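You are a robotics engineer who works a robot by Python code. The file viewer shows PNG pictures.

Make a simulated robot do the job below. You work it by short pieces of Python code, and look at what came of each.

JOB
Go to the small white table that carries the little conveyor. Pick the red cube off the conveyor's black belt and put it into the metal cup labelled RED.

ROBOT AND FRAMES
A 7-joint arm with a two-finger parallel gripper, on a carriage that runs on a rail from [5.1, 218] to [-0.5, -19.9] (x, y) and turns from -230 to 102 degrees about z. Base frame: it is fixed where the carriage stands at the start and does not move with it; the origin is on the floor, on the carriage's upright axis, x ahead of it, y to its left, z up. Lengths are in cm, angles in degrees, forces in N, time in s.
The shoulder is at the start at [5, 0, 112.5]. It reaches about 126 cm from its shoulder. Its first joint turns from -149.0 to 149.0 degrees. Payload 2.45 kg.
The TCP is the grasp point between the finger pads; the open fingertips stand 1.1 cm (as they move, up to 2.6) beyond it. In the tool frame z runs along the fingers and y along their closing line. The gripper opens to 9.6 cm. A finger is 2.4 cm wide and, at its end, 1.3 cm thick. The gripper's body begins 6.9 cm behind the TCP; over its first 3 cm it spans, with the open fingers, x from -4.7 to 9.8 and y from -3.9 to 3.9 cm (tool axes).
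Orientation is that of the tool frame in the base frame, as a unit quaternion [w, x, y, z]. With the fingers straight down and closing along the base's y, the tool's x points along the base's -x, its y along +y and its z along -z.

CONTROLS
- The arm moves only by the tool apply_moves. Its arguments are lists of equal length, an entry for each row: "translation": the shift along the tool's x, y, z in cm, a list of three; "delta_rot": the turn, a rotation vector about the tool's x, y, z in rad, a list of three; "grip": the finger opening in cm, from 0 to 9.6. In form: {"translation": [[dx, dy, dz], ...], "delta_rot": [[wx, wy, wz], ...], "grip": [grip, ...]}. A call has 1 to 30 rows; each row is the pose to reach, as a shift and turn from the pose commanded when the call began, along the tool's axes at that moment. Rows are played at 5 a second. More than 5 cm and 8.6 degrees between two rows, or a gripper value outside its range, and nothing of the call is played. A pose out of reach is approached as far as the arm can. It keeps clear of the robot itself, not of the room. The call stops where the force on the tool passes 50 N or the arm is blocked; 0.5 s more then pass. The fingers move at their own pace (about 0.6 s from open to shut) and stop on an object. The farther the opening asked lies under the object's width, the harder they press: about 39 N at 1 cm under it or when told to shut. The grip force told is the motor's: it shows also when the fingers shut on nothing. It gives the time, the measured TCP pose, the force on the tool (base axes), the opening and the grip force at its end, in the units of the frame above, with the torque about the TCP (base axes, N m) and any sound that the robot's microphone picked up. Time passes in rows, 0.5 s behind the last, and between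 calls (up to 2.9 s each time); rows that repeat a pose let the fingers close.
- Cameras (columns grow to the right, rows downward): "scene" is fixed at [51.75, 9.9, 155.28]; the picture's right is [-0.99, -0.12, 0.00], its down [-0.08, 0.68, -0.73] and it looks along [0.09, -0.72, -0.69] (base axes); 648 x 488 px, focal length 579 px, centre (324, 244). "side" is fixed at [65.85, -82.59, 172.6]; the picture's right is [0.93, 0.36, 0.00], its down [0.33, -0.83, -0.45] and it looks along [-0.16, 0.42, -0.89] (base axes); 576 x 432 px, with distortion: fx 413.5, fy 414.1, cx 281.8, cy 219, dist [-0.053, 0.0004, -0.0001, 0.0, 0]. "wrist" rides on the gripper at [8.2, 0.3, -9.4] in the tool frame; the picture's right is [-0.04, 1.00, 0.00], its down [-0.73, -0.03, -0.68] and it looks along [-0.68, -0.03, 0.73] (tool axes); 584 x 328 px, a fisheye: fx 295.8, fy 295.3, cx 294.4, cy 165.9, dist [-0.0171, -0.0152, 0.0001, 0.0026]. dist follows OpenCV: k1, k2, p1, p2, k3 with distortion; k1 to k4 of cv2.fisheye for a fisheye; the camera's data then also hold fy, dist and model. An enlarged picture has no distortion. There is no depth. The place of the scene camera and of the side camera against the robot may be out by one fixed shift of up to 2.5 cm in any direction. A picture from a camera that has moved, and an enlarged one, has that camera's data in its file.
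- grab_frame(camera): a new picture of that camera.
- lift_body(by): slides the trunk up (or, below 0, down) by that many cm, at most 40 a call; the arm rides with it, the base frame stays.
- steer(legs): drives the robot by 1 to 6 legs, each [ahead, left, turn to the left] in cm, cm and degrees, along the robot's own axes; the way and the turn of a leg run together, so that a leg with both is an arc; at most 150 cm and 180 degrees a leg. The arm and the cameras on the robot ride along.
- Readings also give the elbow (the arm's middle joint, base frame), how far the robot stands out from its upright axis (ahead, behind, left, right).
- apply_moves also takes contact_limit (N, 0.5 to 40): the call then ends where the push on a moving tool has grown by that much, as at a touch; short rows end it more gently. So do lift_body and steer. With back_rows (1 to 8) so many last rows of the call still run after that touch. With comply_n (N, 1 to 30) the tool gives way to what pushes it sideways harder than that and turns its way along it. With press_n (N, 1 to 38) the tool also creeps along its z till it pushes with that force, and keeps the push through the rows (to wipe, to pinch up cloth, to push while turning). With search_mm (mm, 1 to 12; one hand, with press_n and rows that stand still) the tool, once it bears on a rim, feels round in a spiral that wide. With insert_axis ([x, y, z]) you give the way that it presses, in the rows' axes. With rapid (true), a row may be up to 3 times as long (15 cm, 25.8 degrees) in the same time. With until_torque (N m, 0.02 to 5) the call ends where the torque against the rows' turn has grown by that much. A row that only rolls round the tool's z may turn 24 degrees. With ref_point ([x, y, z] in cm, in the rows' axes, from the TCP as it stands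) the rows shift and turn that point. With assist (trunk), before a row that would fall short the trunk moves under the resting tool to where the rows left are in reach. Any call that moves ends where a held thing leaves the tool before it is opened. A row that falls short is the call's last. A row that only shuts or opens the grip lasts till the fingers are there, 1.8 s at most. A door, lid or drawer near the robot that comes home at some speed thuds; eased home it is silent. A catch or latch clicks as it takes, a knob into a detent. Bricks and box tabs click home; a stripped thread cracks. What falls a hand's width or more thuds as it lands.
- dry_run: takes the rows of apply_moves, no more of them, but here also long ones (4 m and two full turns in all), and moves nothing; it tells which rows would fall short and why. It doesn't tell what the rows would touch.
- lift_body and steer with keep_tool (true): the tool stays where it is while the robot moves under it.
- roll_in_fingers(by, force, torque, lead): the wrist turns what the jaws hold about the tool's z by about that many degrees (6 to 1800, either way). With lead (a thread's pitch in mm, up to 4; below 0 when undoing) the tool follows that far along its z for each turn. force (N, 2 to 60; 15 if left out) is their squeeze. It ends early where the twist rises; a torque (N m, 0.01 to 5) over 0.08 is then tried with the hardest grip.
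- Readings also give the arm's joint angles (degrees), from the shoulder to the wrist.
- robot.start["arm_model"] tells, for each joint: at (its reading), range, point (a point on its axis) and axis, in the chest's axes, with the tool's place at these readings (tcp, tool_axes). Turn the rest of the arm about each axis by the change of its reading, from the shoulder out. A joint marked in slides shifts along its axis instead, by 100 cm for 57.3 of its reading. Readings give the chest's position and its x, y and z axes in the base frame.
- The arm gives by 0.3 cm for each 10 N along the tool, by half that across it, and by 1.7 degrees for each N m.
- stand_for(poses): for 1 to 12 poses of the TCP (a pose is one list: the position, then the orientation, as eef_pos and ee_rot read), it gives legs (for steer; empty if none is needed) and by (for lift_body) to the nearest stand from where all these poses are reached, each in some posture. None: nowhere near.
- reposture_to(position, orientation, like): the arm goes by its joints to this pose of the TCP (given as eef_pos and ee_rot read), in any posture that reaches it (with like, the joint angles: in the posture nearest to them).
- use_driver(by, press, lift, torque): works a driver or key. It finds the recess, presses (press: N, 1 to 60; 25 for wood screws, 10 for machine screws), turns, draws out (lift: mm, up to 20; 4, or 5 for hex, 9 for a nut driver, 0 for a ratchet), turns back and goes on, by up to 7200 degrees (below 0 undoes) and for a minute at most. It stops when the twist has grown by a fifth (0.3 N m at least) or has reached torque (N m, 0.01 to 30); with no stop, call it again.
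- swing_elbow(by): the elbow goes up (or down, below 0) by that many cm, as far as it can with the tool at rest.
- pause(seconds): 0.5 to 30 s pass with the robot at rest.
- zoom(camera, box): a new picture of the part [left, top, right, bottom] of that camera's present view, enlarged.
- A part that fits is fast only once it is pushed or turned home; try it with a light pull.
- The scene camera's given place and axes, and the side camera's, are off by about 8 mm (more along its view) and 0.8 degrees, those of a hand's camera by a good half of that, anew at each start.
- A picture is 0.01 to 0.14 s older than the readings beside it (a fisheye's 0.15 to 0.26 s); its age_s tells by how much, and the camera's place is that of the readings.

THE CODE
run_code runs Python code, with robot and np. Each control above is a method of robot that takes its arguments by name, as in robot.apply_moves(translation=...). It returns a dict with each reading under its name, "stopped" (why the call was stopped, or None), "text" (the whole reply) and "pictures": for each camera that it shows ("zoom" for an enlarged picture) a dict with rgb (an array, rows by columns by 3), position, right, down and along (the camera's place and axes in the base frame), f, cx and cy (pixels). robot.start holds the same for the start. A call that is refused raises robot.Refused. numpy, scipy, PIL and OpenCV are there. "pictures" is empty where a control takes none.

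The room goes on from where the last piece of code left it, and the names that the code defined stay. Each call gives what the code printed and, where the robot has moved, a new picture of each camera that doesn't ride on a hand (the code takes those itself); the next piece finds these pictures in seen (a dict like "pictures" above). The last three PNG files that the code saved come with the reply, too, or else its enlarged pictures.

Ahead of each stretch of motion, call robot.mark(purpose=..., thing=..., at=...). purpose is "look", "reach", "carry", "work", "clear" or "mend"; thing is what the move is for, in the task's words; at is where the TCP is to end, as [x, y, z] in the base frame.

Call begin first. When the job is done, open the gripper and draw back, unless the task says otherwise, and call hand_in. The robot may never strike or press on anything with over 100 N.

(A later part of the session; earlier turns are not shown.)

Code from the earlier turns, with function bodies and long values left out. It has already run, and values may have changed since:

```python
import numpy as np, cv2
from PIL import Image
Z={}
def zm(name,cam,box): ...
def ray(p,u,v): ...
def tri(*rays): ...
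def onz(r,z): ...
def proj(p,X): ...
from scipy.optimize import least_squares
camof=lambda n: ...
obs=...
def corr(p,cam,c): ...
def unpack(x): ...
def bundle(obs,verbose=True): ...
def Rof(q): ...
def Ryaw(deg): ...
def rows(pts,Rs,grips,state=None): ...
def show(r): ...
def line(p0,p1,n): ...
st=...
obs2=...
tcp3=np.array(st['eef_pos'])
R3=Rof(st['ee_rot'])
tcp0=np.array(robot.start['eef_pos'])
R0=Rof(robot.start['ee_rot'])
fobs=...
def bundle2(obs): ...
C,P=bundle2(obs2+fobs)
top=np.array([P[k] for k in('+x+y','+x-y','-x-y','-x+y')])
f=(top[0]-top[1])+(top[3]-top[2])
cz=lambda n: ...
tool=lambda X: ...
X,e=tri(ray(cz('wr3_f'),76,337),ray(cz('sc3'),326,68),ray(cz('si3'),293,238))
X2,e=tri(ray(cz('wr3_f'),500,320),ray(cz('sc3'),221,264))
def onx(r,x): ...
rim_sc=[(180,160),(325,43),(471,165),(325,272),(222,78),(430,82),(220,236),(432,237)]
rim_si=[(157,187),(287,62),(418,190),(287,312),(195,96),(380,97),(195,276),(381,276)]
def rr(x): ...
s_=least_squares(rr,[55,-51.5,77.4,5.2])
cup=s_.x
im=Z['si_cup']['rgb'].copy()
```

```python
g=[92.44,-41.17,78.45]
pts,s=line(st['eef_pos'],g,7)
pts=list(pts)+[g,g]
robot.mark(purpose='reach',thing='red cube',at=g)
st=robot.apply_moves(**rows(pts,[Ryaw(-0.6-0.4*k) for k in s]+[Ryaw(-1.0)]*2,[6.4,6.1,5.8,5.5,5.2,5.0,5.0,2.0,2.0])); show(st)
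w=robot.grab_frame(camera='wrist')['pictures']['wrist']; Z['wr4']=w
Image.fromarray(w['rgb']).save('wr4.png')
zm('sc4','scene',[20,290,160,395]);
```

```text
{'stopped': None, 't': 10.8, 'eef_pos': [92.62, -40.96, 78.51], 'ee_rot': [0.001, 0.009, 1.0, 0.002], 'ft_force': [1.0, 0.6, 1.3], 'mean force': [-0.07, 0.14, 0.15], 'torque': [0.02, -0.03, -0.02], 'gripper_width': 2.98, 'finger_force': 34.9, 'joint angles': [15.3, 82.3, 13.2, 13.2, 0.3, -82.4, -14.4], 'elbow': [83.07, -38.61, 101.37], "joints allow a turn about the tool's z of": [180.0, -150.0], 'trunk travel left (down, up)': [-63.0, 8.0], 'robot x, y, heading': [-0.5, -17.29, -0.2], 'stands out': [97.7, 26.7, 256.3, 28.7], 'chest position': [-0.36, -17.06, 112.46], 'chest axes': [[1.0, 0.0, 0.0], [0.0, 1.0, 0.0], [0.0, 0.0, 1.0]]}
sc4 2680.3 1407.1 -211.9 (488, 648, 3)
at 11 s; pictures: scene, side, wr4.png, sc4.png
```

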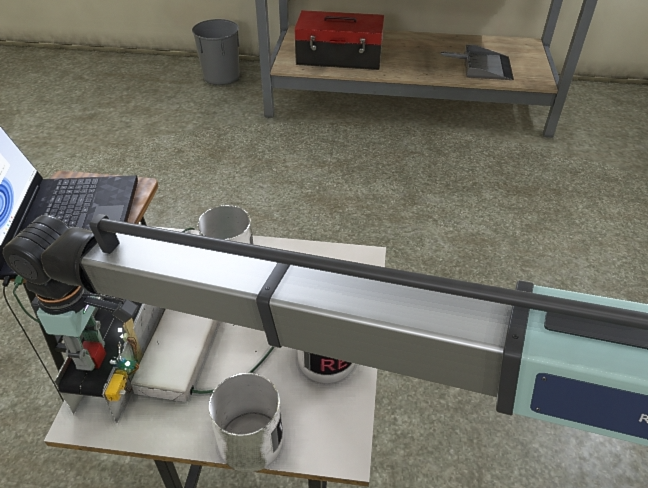

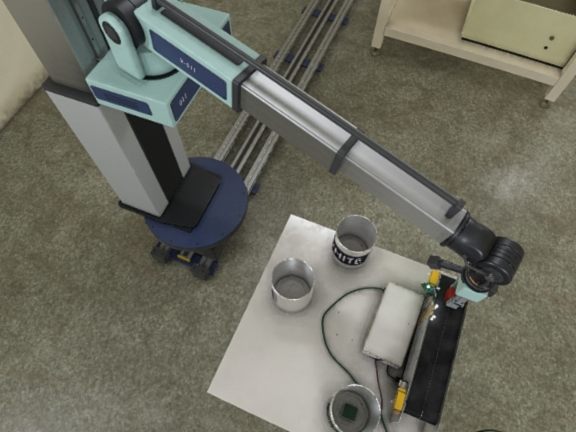

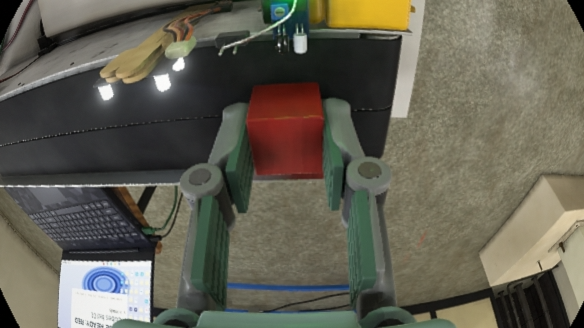

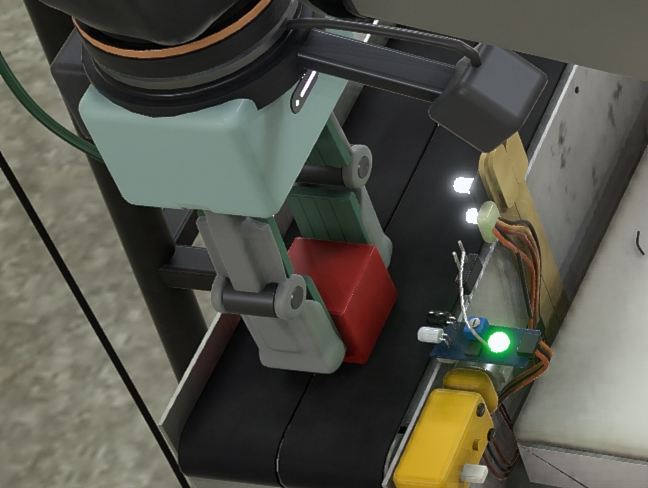

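```python
def bez(Ps,n):
    Ps=np.array(Ps,float);t=np.linspace(0,1,600)[:,None]
    B=(1-t)**3*Ps[0]+3*(1-t)**2*t*Ps[1]+3*(1-t)*t*t*Ps[2]+t**3*Ps[3]
    L=np.r_[0,np.cumsum(np.linalg.norm(np.diff(B,axis=0),axis=1))]
    s=(1-np.cos(np.pi*np.arange(1,n+1)/n))/2
    return np.array([np.interp(s*L[-1],L,B[:,i]) for i in range(3)]).T,s
p0=np.array(st['eef_pos']);h=[55.1,-51.5,83.5]
pts,s=bez([p0,p0+[0,0,16],[55.1,-51.5,93],h],20)
print(pts[:7],np.linalg.norm(np.diff(pts,axis=0),axis=1).max())
rw=rows(pts,[Ryaw(-1.0)]*20,[2.0]*20)
d=robot.dry_run(**rw);print(d['text'])
if 'every row is in reach' in d['text']:
    robot.mark(purpose='carry',thing='red cube to the metal cup labelled RED',at=h)
    st=robot.apply_moves(**rw); show(st)
    zm('sc5','scene',[235,245,425,390])
    zm('si5','side',[235,235,355,325])
    zm('wr5','wrist',[150,0,440,200])
```

```text
[[ 92.62 -40.96  78.8 ]
 [ 92.55 -40.98  79.67]
 [ 92.27 -41.06  81.06]
 [ 91.54 -41.26  82.85]
 [ 90.14 -41.66  84.78]
 [ 88.04 -42.25  86.58]
 [ 85.35 -43.    88.08]] 3.714203930558936
every row is in reach
{'stopped': None, 't': 15.3, 'eef_pos': [54.99, -51.63, 83.46], 'ee_rot': [-0.001, 0.008, 1.0, -0.001], 'ft_force': [0.6, 0.0, 0.2], 'torque': [-0.02, 0.02, 0.01], 'gripper_width': 2.98, 'finger_force': 35.2, 'joint angles': [34.5, 83.2, 4.5, 4.5, -0.1, -83.2, -33.5], 'elbow': [46.65, -46.14, 106.11], "joints allow a turn about the tool's z of": [200.0, -130.0], 'trunk travel left (down, up)': [-63.0, 8.0], 'robot x, y, heading': [-0.5, -17.29, -0.2], 'stands out': [60.6, 26.7, 256.3, 39.8], 'chest position': [-0.35, -17.07, 112.46], 'chest axes': [[1.0, 0.0, 0.0], [0.0, 1.0, 0.0], [0.0, 0.0, 1.0]]}
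sc5 1948.9 303.8 -3.4 (488, 648, 3)
si5 1975.0 224.3 -74.8 (435, 576, 3)
wr5 470.5 290.3 429.4 (584, 584, 3)
at 15 s; pictures: scene, side, sc5.png, si5.png, wr5.png
```

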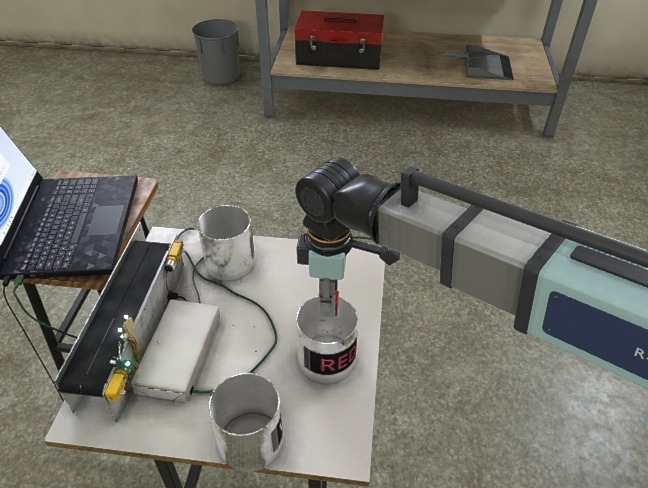

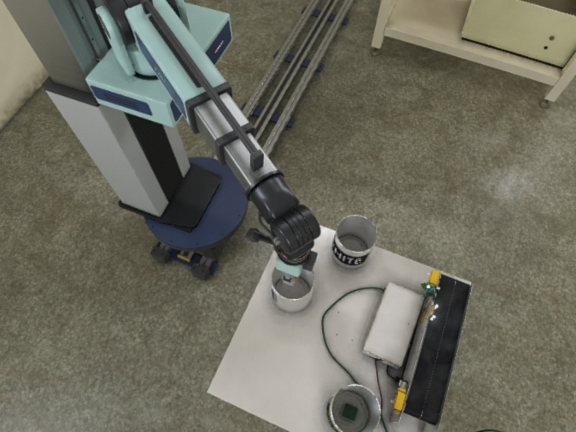

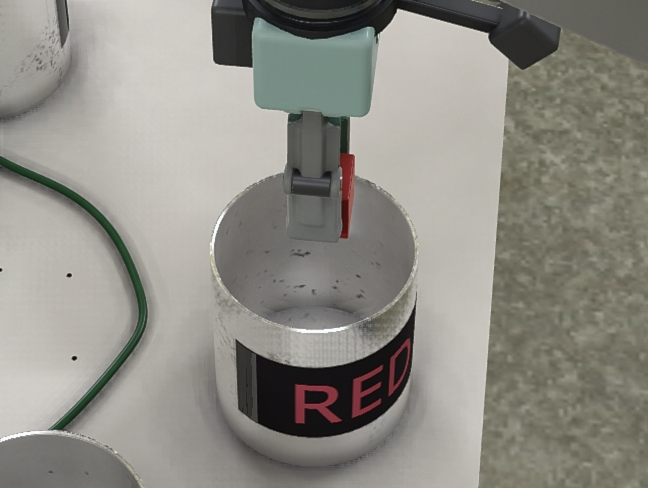

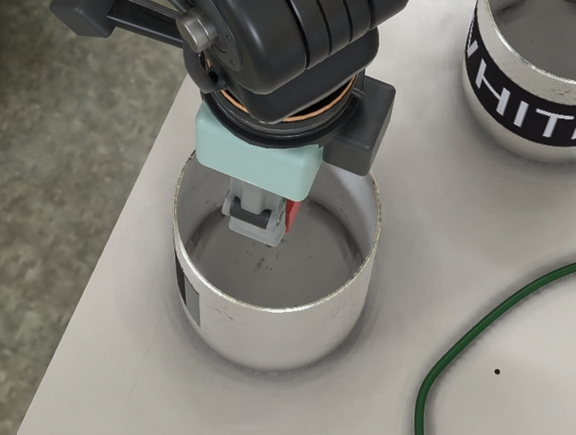

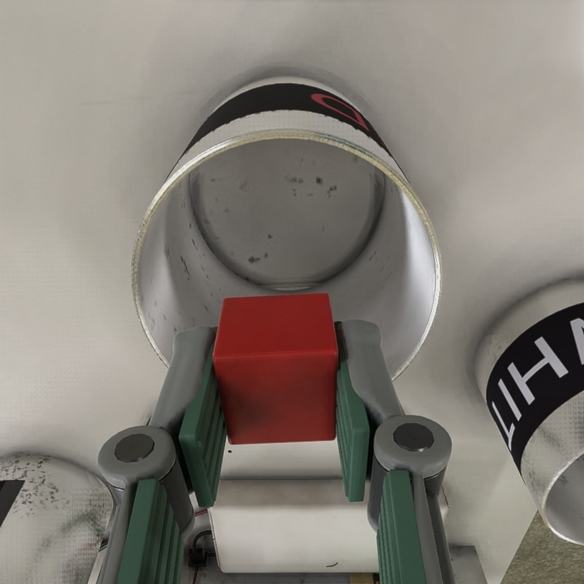

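```python
rim_w=[(132,272),(143,222),(180,164),(230,139),(283,129),(340,138),(392,165),(430,220),(442,275),(425,340),(152,349)]
def rr(x,both=True):
    r=[np.linalg.norm(onz(ray(cz('wr5'),*uv),x[2])[:2]-x[:2])-x[3] for uv in rim_w]
    if both: r+=[np.linalg.norm(onz(ray(cz(n),*uv),x[2])[:2]-x[:2])-x[3] for n,L in(('sc_cup',rim_sc),('si_cup',rim_si)) for uv in L]
    return r
a=least_squares(lambda x:rr([*x,5.25] and np.r_[x,5.25],False),cup[:3]);print('wrist only',a.x,np.array(a.fun))
b=least_squares(rr,cup);print('all',b.x,np.array(b.fun))
tcp5=np.array(st['eef_pos']);R5=Rof(st['ee_rot'])
# the body's lowest edge, from scene and side
for nm,uv,uv2 in(('dark box -y+x corner',None,(366,176)),):
    pass
print('teal +y lower edge',[R5.inv().apply((lambda r:r[0]+r[1]*((tcp5[1]+3.9-r[0][1])/r[1][1]))(ray(cz('sc5'),*uv))-tcp5) for uv in((256,108),(370,116))])
```

```text
wrist only [ 54.96 -51.65  77.37] [-0.04 -0.05  0.07 -0.02 -0.01 -0.01  0.05 -0.02 -0.   -0.02  0.05]
all [ 55.05 -51.59  77.33   5.27] [ 0.03  0.03  0.15  0.06  0.05  0.03  0.06 -0.04 -0.06 -0.1   0.08 -0.03
  0.03  0.   -0.03 -0.04 -0.1  -0.03  0.01 -0.14  0.    0.07 -0.08 -0.03
  0.16 -0.08  0.03]
teal +y lower edge [array([-2.3 ,  3.92, -8.07]), array([ 2.73,  3.84, -8.11])]
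at 15 s; pictures: none, as the robot has not moved
```

```python
t0=lambda X:R0.inv().apply(X-tcp0)
X,e=tri(ray(cz('sc_grip'),324,186),ray(cz('si_grip'),289,188));print('dark box',t0(X),e)
X,e=tri(ray(cz('sc_grip'),310,152),ray(cz('si_grip'),246,248));print('dark box',t0(X),e)
X,e=tri(ray(cz('sc_grip'),378,222),ray(cz('si_grip'),280,142));print('teal',t0(X),e)
t5=lambda X:R5.inv().apply(X-tcp5)
X,e=tri(ray(cz('sc5'),523,68),ray(cz('si5'),88,36));print('camera',t5(X),e)
# spots on the cup's floor
for a_,b_ in(((319,180),(277,228)),((257,260),(291,218))):
    print('floor',*tri(ray(cz('wr5'),*a_),ray(cz('si_cup'),*b_)))
# dots on the table
print('table',*tri(ray(cz('sc5'),74,358),ray(cz('si5'),497,371)))
print('cube bottom',[t5((lambda r:r[0]+r[1]*((tcp5[0]-1.65-r[0][0])/r[1][0]))(ray(cz('wr5'),*uv))) for uv in((224,298),(328,293),(214,360),(337,353))])
zm('wr5b','wrist',[225,0,365,90]);zm('sc5b','scene',[280,225,410,322]);
```

```text
dark box [-4.4   1.55 -7.99] [0.06, 0.06]
dark box [-4.47 -1.37 -8.1 ] [0.05, 0.05]
teal [-2.41  3.33 -7.43] [0.02, 0.02]
camera [ 9.31 -0.18 -7.8 ] [0.01, 0.01]
floor [ 54.27 -49.88  65.55] [0.09, 0.09]
floor [ 55.1  -52.32  74.09] [0.65, 0.65]
table [ 68.35 -51.87  65.76] [0.03, 0.03]
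cube bottom [array([ 1.62, -1.72,  3.74]), array([1.66, 1.25, 3.65]), array([ 1.62, -1.65,  0.61]), array([1.67, 1.27, 0.61])]
wr5b 1064.9 289.1 778.6 (584, 584, 3)
sc5b 2886.5 219.3 97.0 (488, 648, 3)
at 15 s; pictures: wr5b.png, sc5b.png
```

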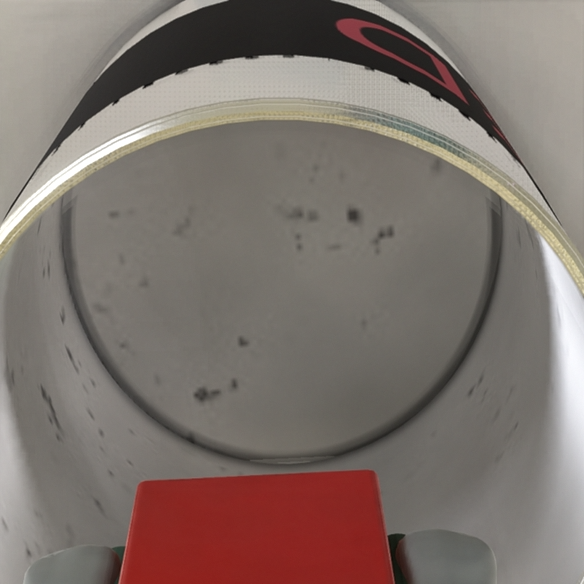

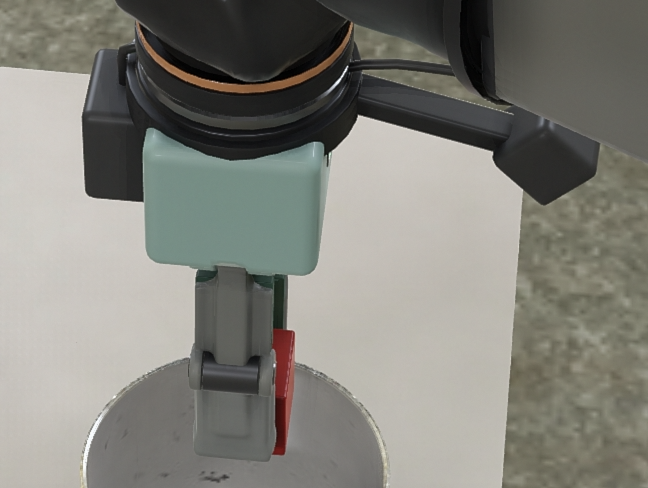

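```python
robot.mark(purpose='carry',thing='red cube into the metal cup labelled RED',at=[55.0,-51.6,69.8])
p0=np.array(st['eef_pos'])
s=np.array([.04,.14,.29,.46,.63,.78,.9,.97,1.0])
pts=p0+np.outer(s,np.array([55.0,-51.6,71.4])-p0)
st=robot.apply_moves(**rows(pts,[Ryaw(-1.0)]*len(s),[2.0]*len(s))); show(st)
if st['stopped'] is None and np.linalg.norm(st['ft_force'])<3:
    p0=np.array(st['eef_pos'])
    pts=[[55.0,-51.6,z] for z in np.linspace(p0[2],69.55,9)[1:]]
    st=robot.apply_moves(**rows(pts,[Ryaw(-1.0)]*8,[2.0]*8),contact_limit=2.5); show(st)
zm('sc6','scene',[250,260,420,390])
w=robot.grab_frame(camera='wrist')['pictures']['wrist']; Image.fromarray(w['rgb']).save('wr6.png')
```

```text
{'stopped': None, 't': 17.5, 'eef_pos': [55.07, -51.41, 71.43], 'ee_rot': [-0.001, 0.008, 1.0, -0.001], 'ft_force': [0.0, 0.5, 0.1], 'torque': [-0.03, -0.02, -0.02], 'gripper_width': 2.98, 'finger_force': 34.7, 'joint angles': [34.3, 72.4, 5.2, 5.2, -0.1, -72.5, -33.4], 'elbow': [47.27, -45.99, 96.43], "joints allow a turn about the tool's z of": [200.0, -130.0], 'trunk travel left (down, up)': [-63.0, 8.0], 'robot x, y, heading': [-0.5, -17.29, -0.2], 'stands out': [60.6, 26.7, 256.3, 39.6], 'chest position': [-0.35, -17.07, 112.46], 'chest axes': [[1.0, 0.0, 0.0], [0.0, 1.0, 0.0], [0.0, 0.0, 1.0]]}
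{'stopped': "stopped in row 8: the force on the tool changed by as much as was asked; the commanded pose now lies on the row's line, as far along as the tool got", 't': 19.8, 'eef_pos': [54.84, -51.72, 69.88], 'ee_rot': [-0.001, 0.008, 1.0, -0.001], 'ft_force': [-0.6, 0.0, 0.2], 'torque': [0.0, -0.01, -0.01], 'gripper_width': 2.98, 'finger_force': 35.1, 'joint angles': [34.6, 71.1, 5.3, 5.3, -0.1, -71.1, -33.6], 'elbow': [46.93, -46.35, 94.82], "joints allow a turn about the tool's z of": [200.0, -130.0], 'trunk travel left (down, up)': [-63.0, 8.0], 'robot x, y, heading': [-0.5, -17.29, -0.2], 'stands out': [60.5, 26.7, 256.3, 39.8], 'chest position': [-0.36, -17.06, 112.45], 'chest axes': [[1.0, 0.0, 0.0], [0.0, 1.0, 0.0], [0.0, 0.0, 1.0]], 'stopped in row 8': "the force on the tool changed by as much as was asked; the commanded pose now lies on the row's line, as far along as the tool got"}
sc6 2173.8 282.7 -60.1 (488, 648, 3)
at 20 s; pictures: scene, side, sc6.png, wr6.png
```

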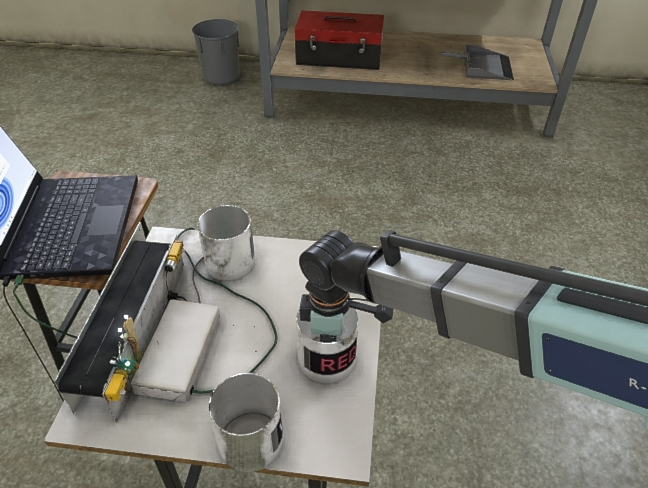

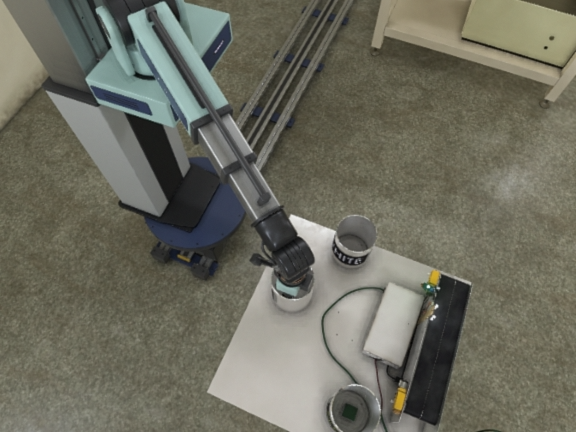

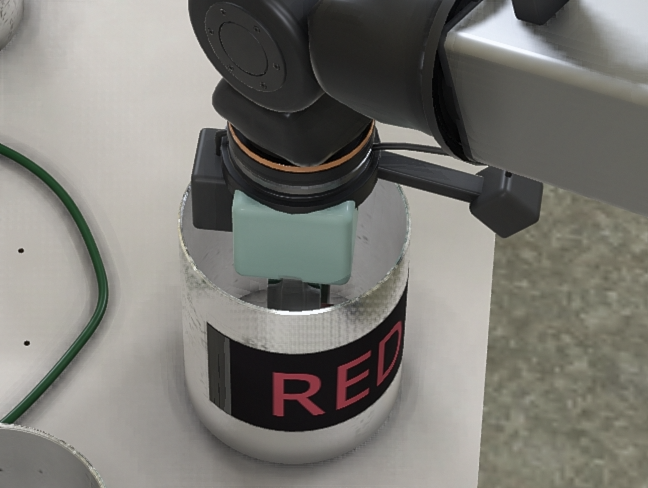

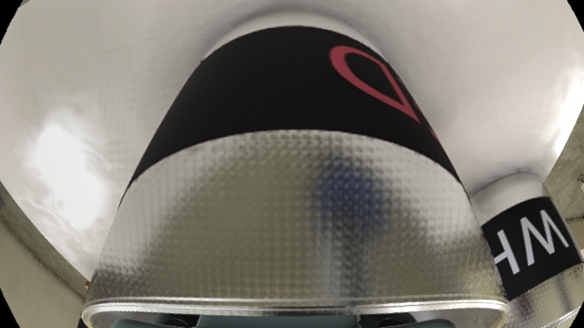

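```python
p0=np.array(st['eef_pos'])
end=[51.0,-49.0,94.0]
zs=[70.4,71.8,74.0,76.8,79.8,82.8]
pts=[p0]+[[p0[0],p0[1],z] for z in zs]+[[54.6,-51.55,85.7],[53.9,-51.05,88.4],[52.9,-50.35,90.7],[51.9,-49.65,92.5],[51.25,-49.2,93.6],end]
gr=[3.8]*7+[5.0,7.0,9.0,9.6,9.6,9.6]
R=Rof(st['ee_rot'])
rw=rows(pts,[R]*len(pts),gr)
d=robot.dry_run(**rw);print(d['text'])
if 'every row is in reach' in d['text']:
    robot.mark(purpose='clear',thing='red cube in the metal cup labelled RED',at=end)
    st=robot.apply_moves(**rw); show(st)
    zm('sc7','scene',[30,190,400,488])
    zm('si7','side',[200,190,490,432])
    zm('wr7','wrist',[170,0,420,170])
```

```text
every row is in reach
{'stopped': None, 't': 23.1, 'eef_pos': [51.06, -49.16, 94.12], 'ee_rot': [0.0, 0.008, 1.0, 0.002], 'ft_force': [0.3, 0.7, -0.4], 'torque': [0.01, -0.01, 0.01], 'gripper_width': 9.6, 'finger_force': 0.1, 'joint angles': [34.7, 93.3, 3.0, 3.0, 0.2, -93.5, -33.8], 'elbow': [42.77, -43.52, 115.35], "joints allow a turn about the tool's z of": [200.0, -130.0], 'trunk travel left (down, up)': [-63.0, 8.0], 'robot x, y, heading': [-0.5, -17.29, -0.2], 'stands out': [56.6, 26.7, 256.3, 39.1], 'chest position': [-0.36, -17.06, 112.46], 'chest axes': [[1.0, 0.0, 0.0], [0.0, 1.0, 0.0], [0.0, 0.0, 1.0]]}
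sc7 948.3 502.5 88.4 (488, 648, 3)
si7 724.2 172.9 51.3 (435, 576, 3)
wr7 563.0 290.1 481.9 (584, 584, 3)
at 23 s; pictures: scene, side, sc7.png, si7.png, wr7.png
```

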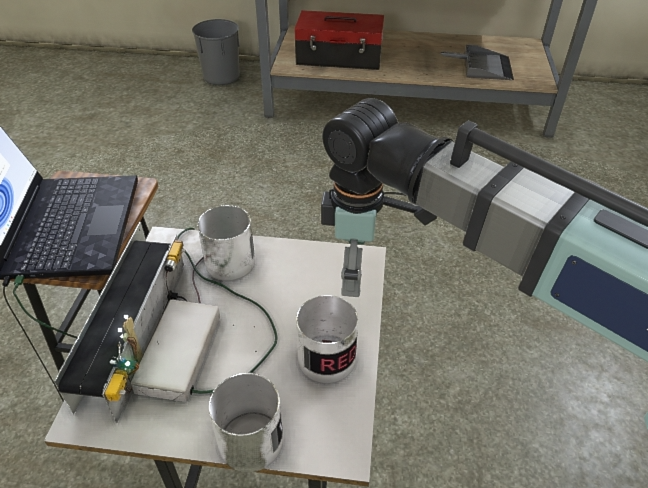

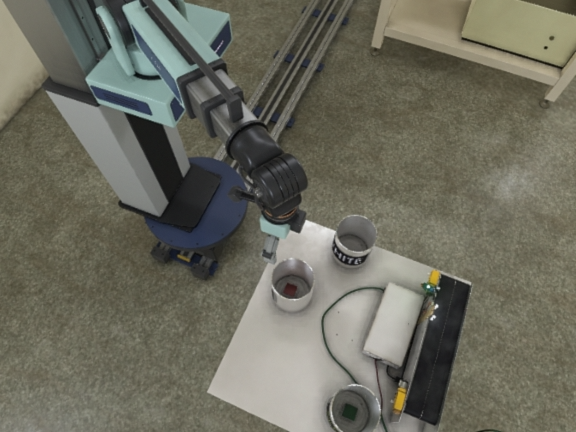

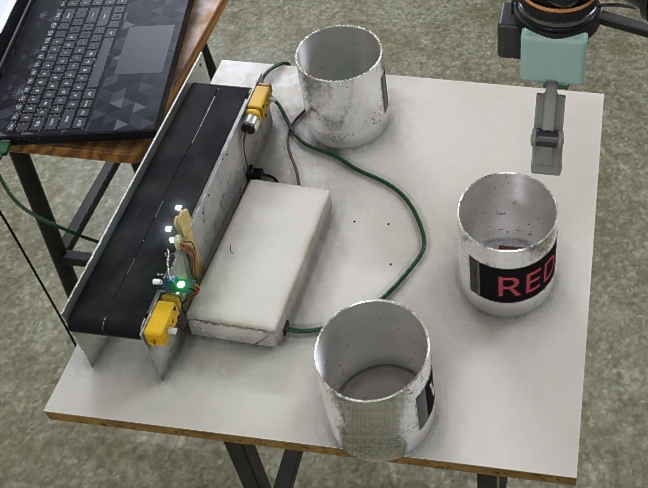

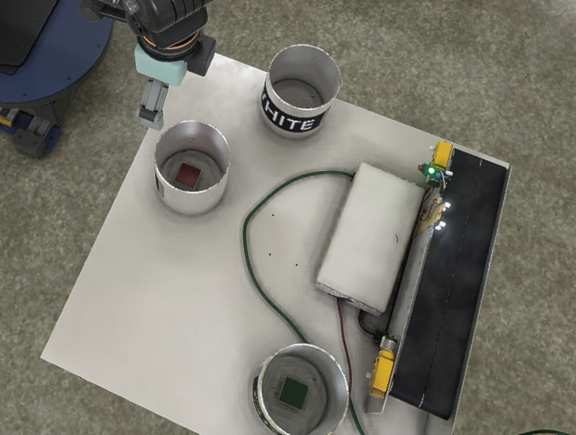

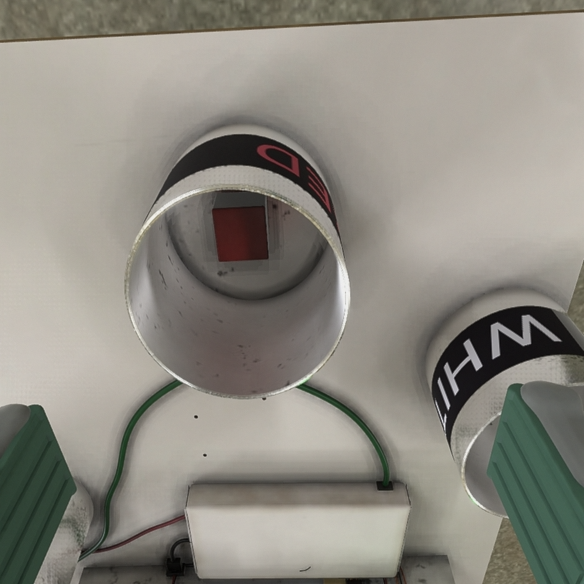

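Request:
hand_in()

```text
Handed in.
```

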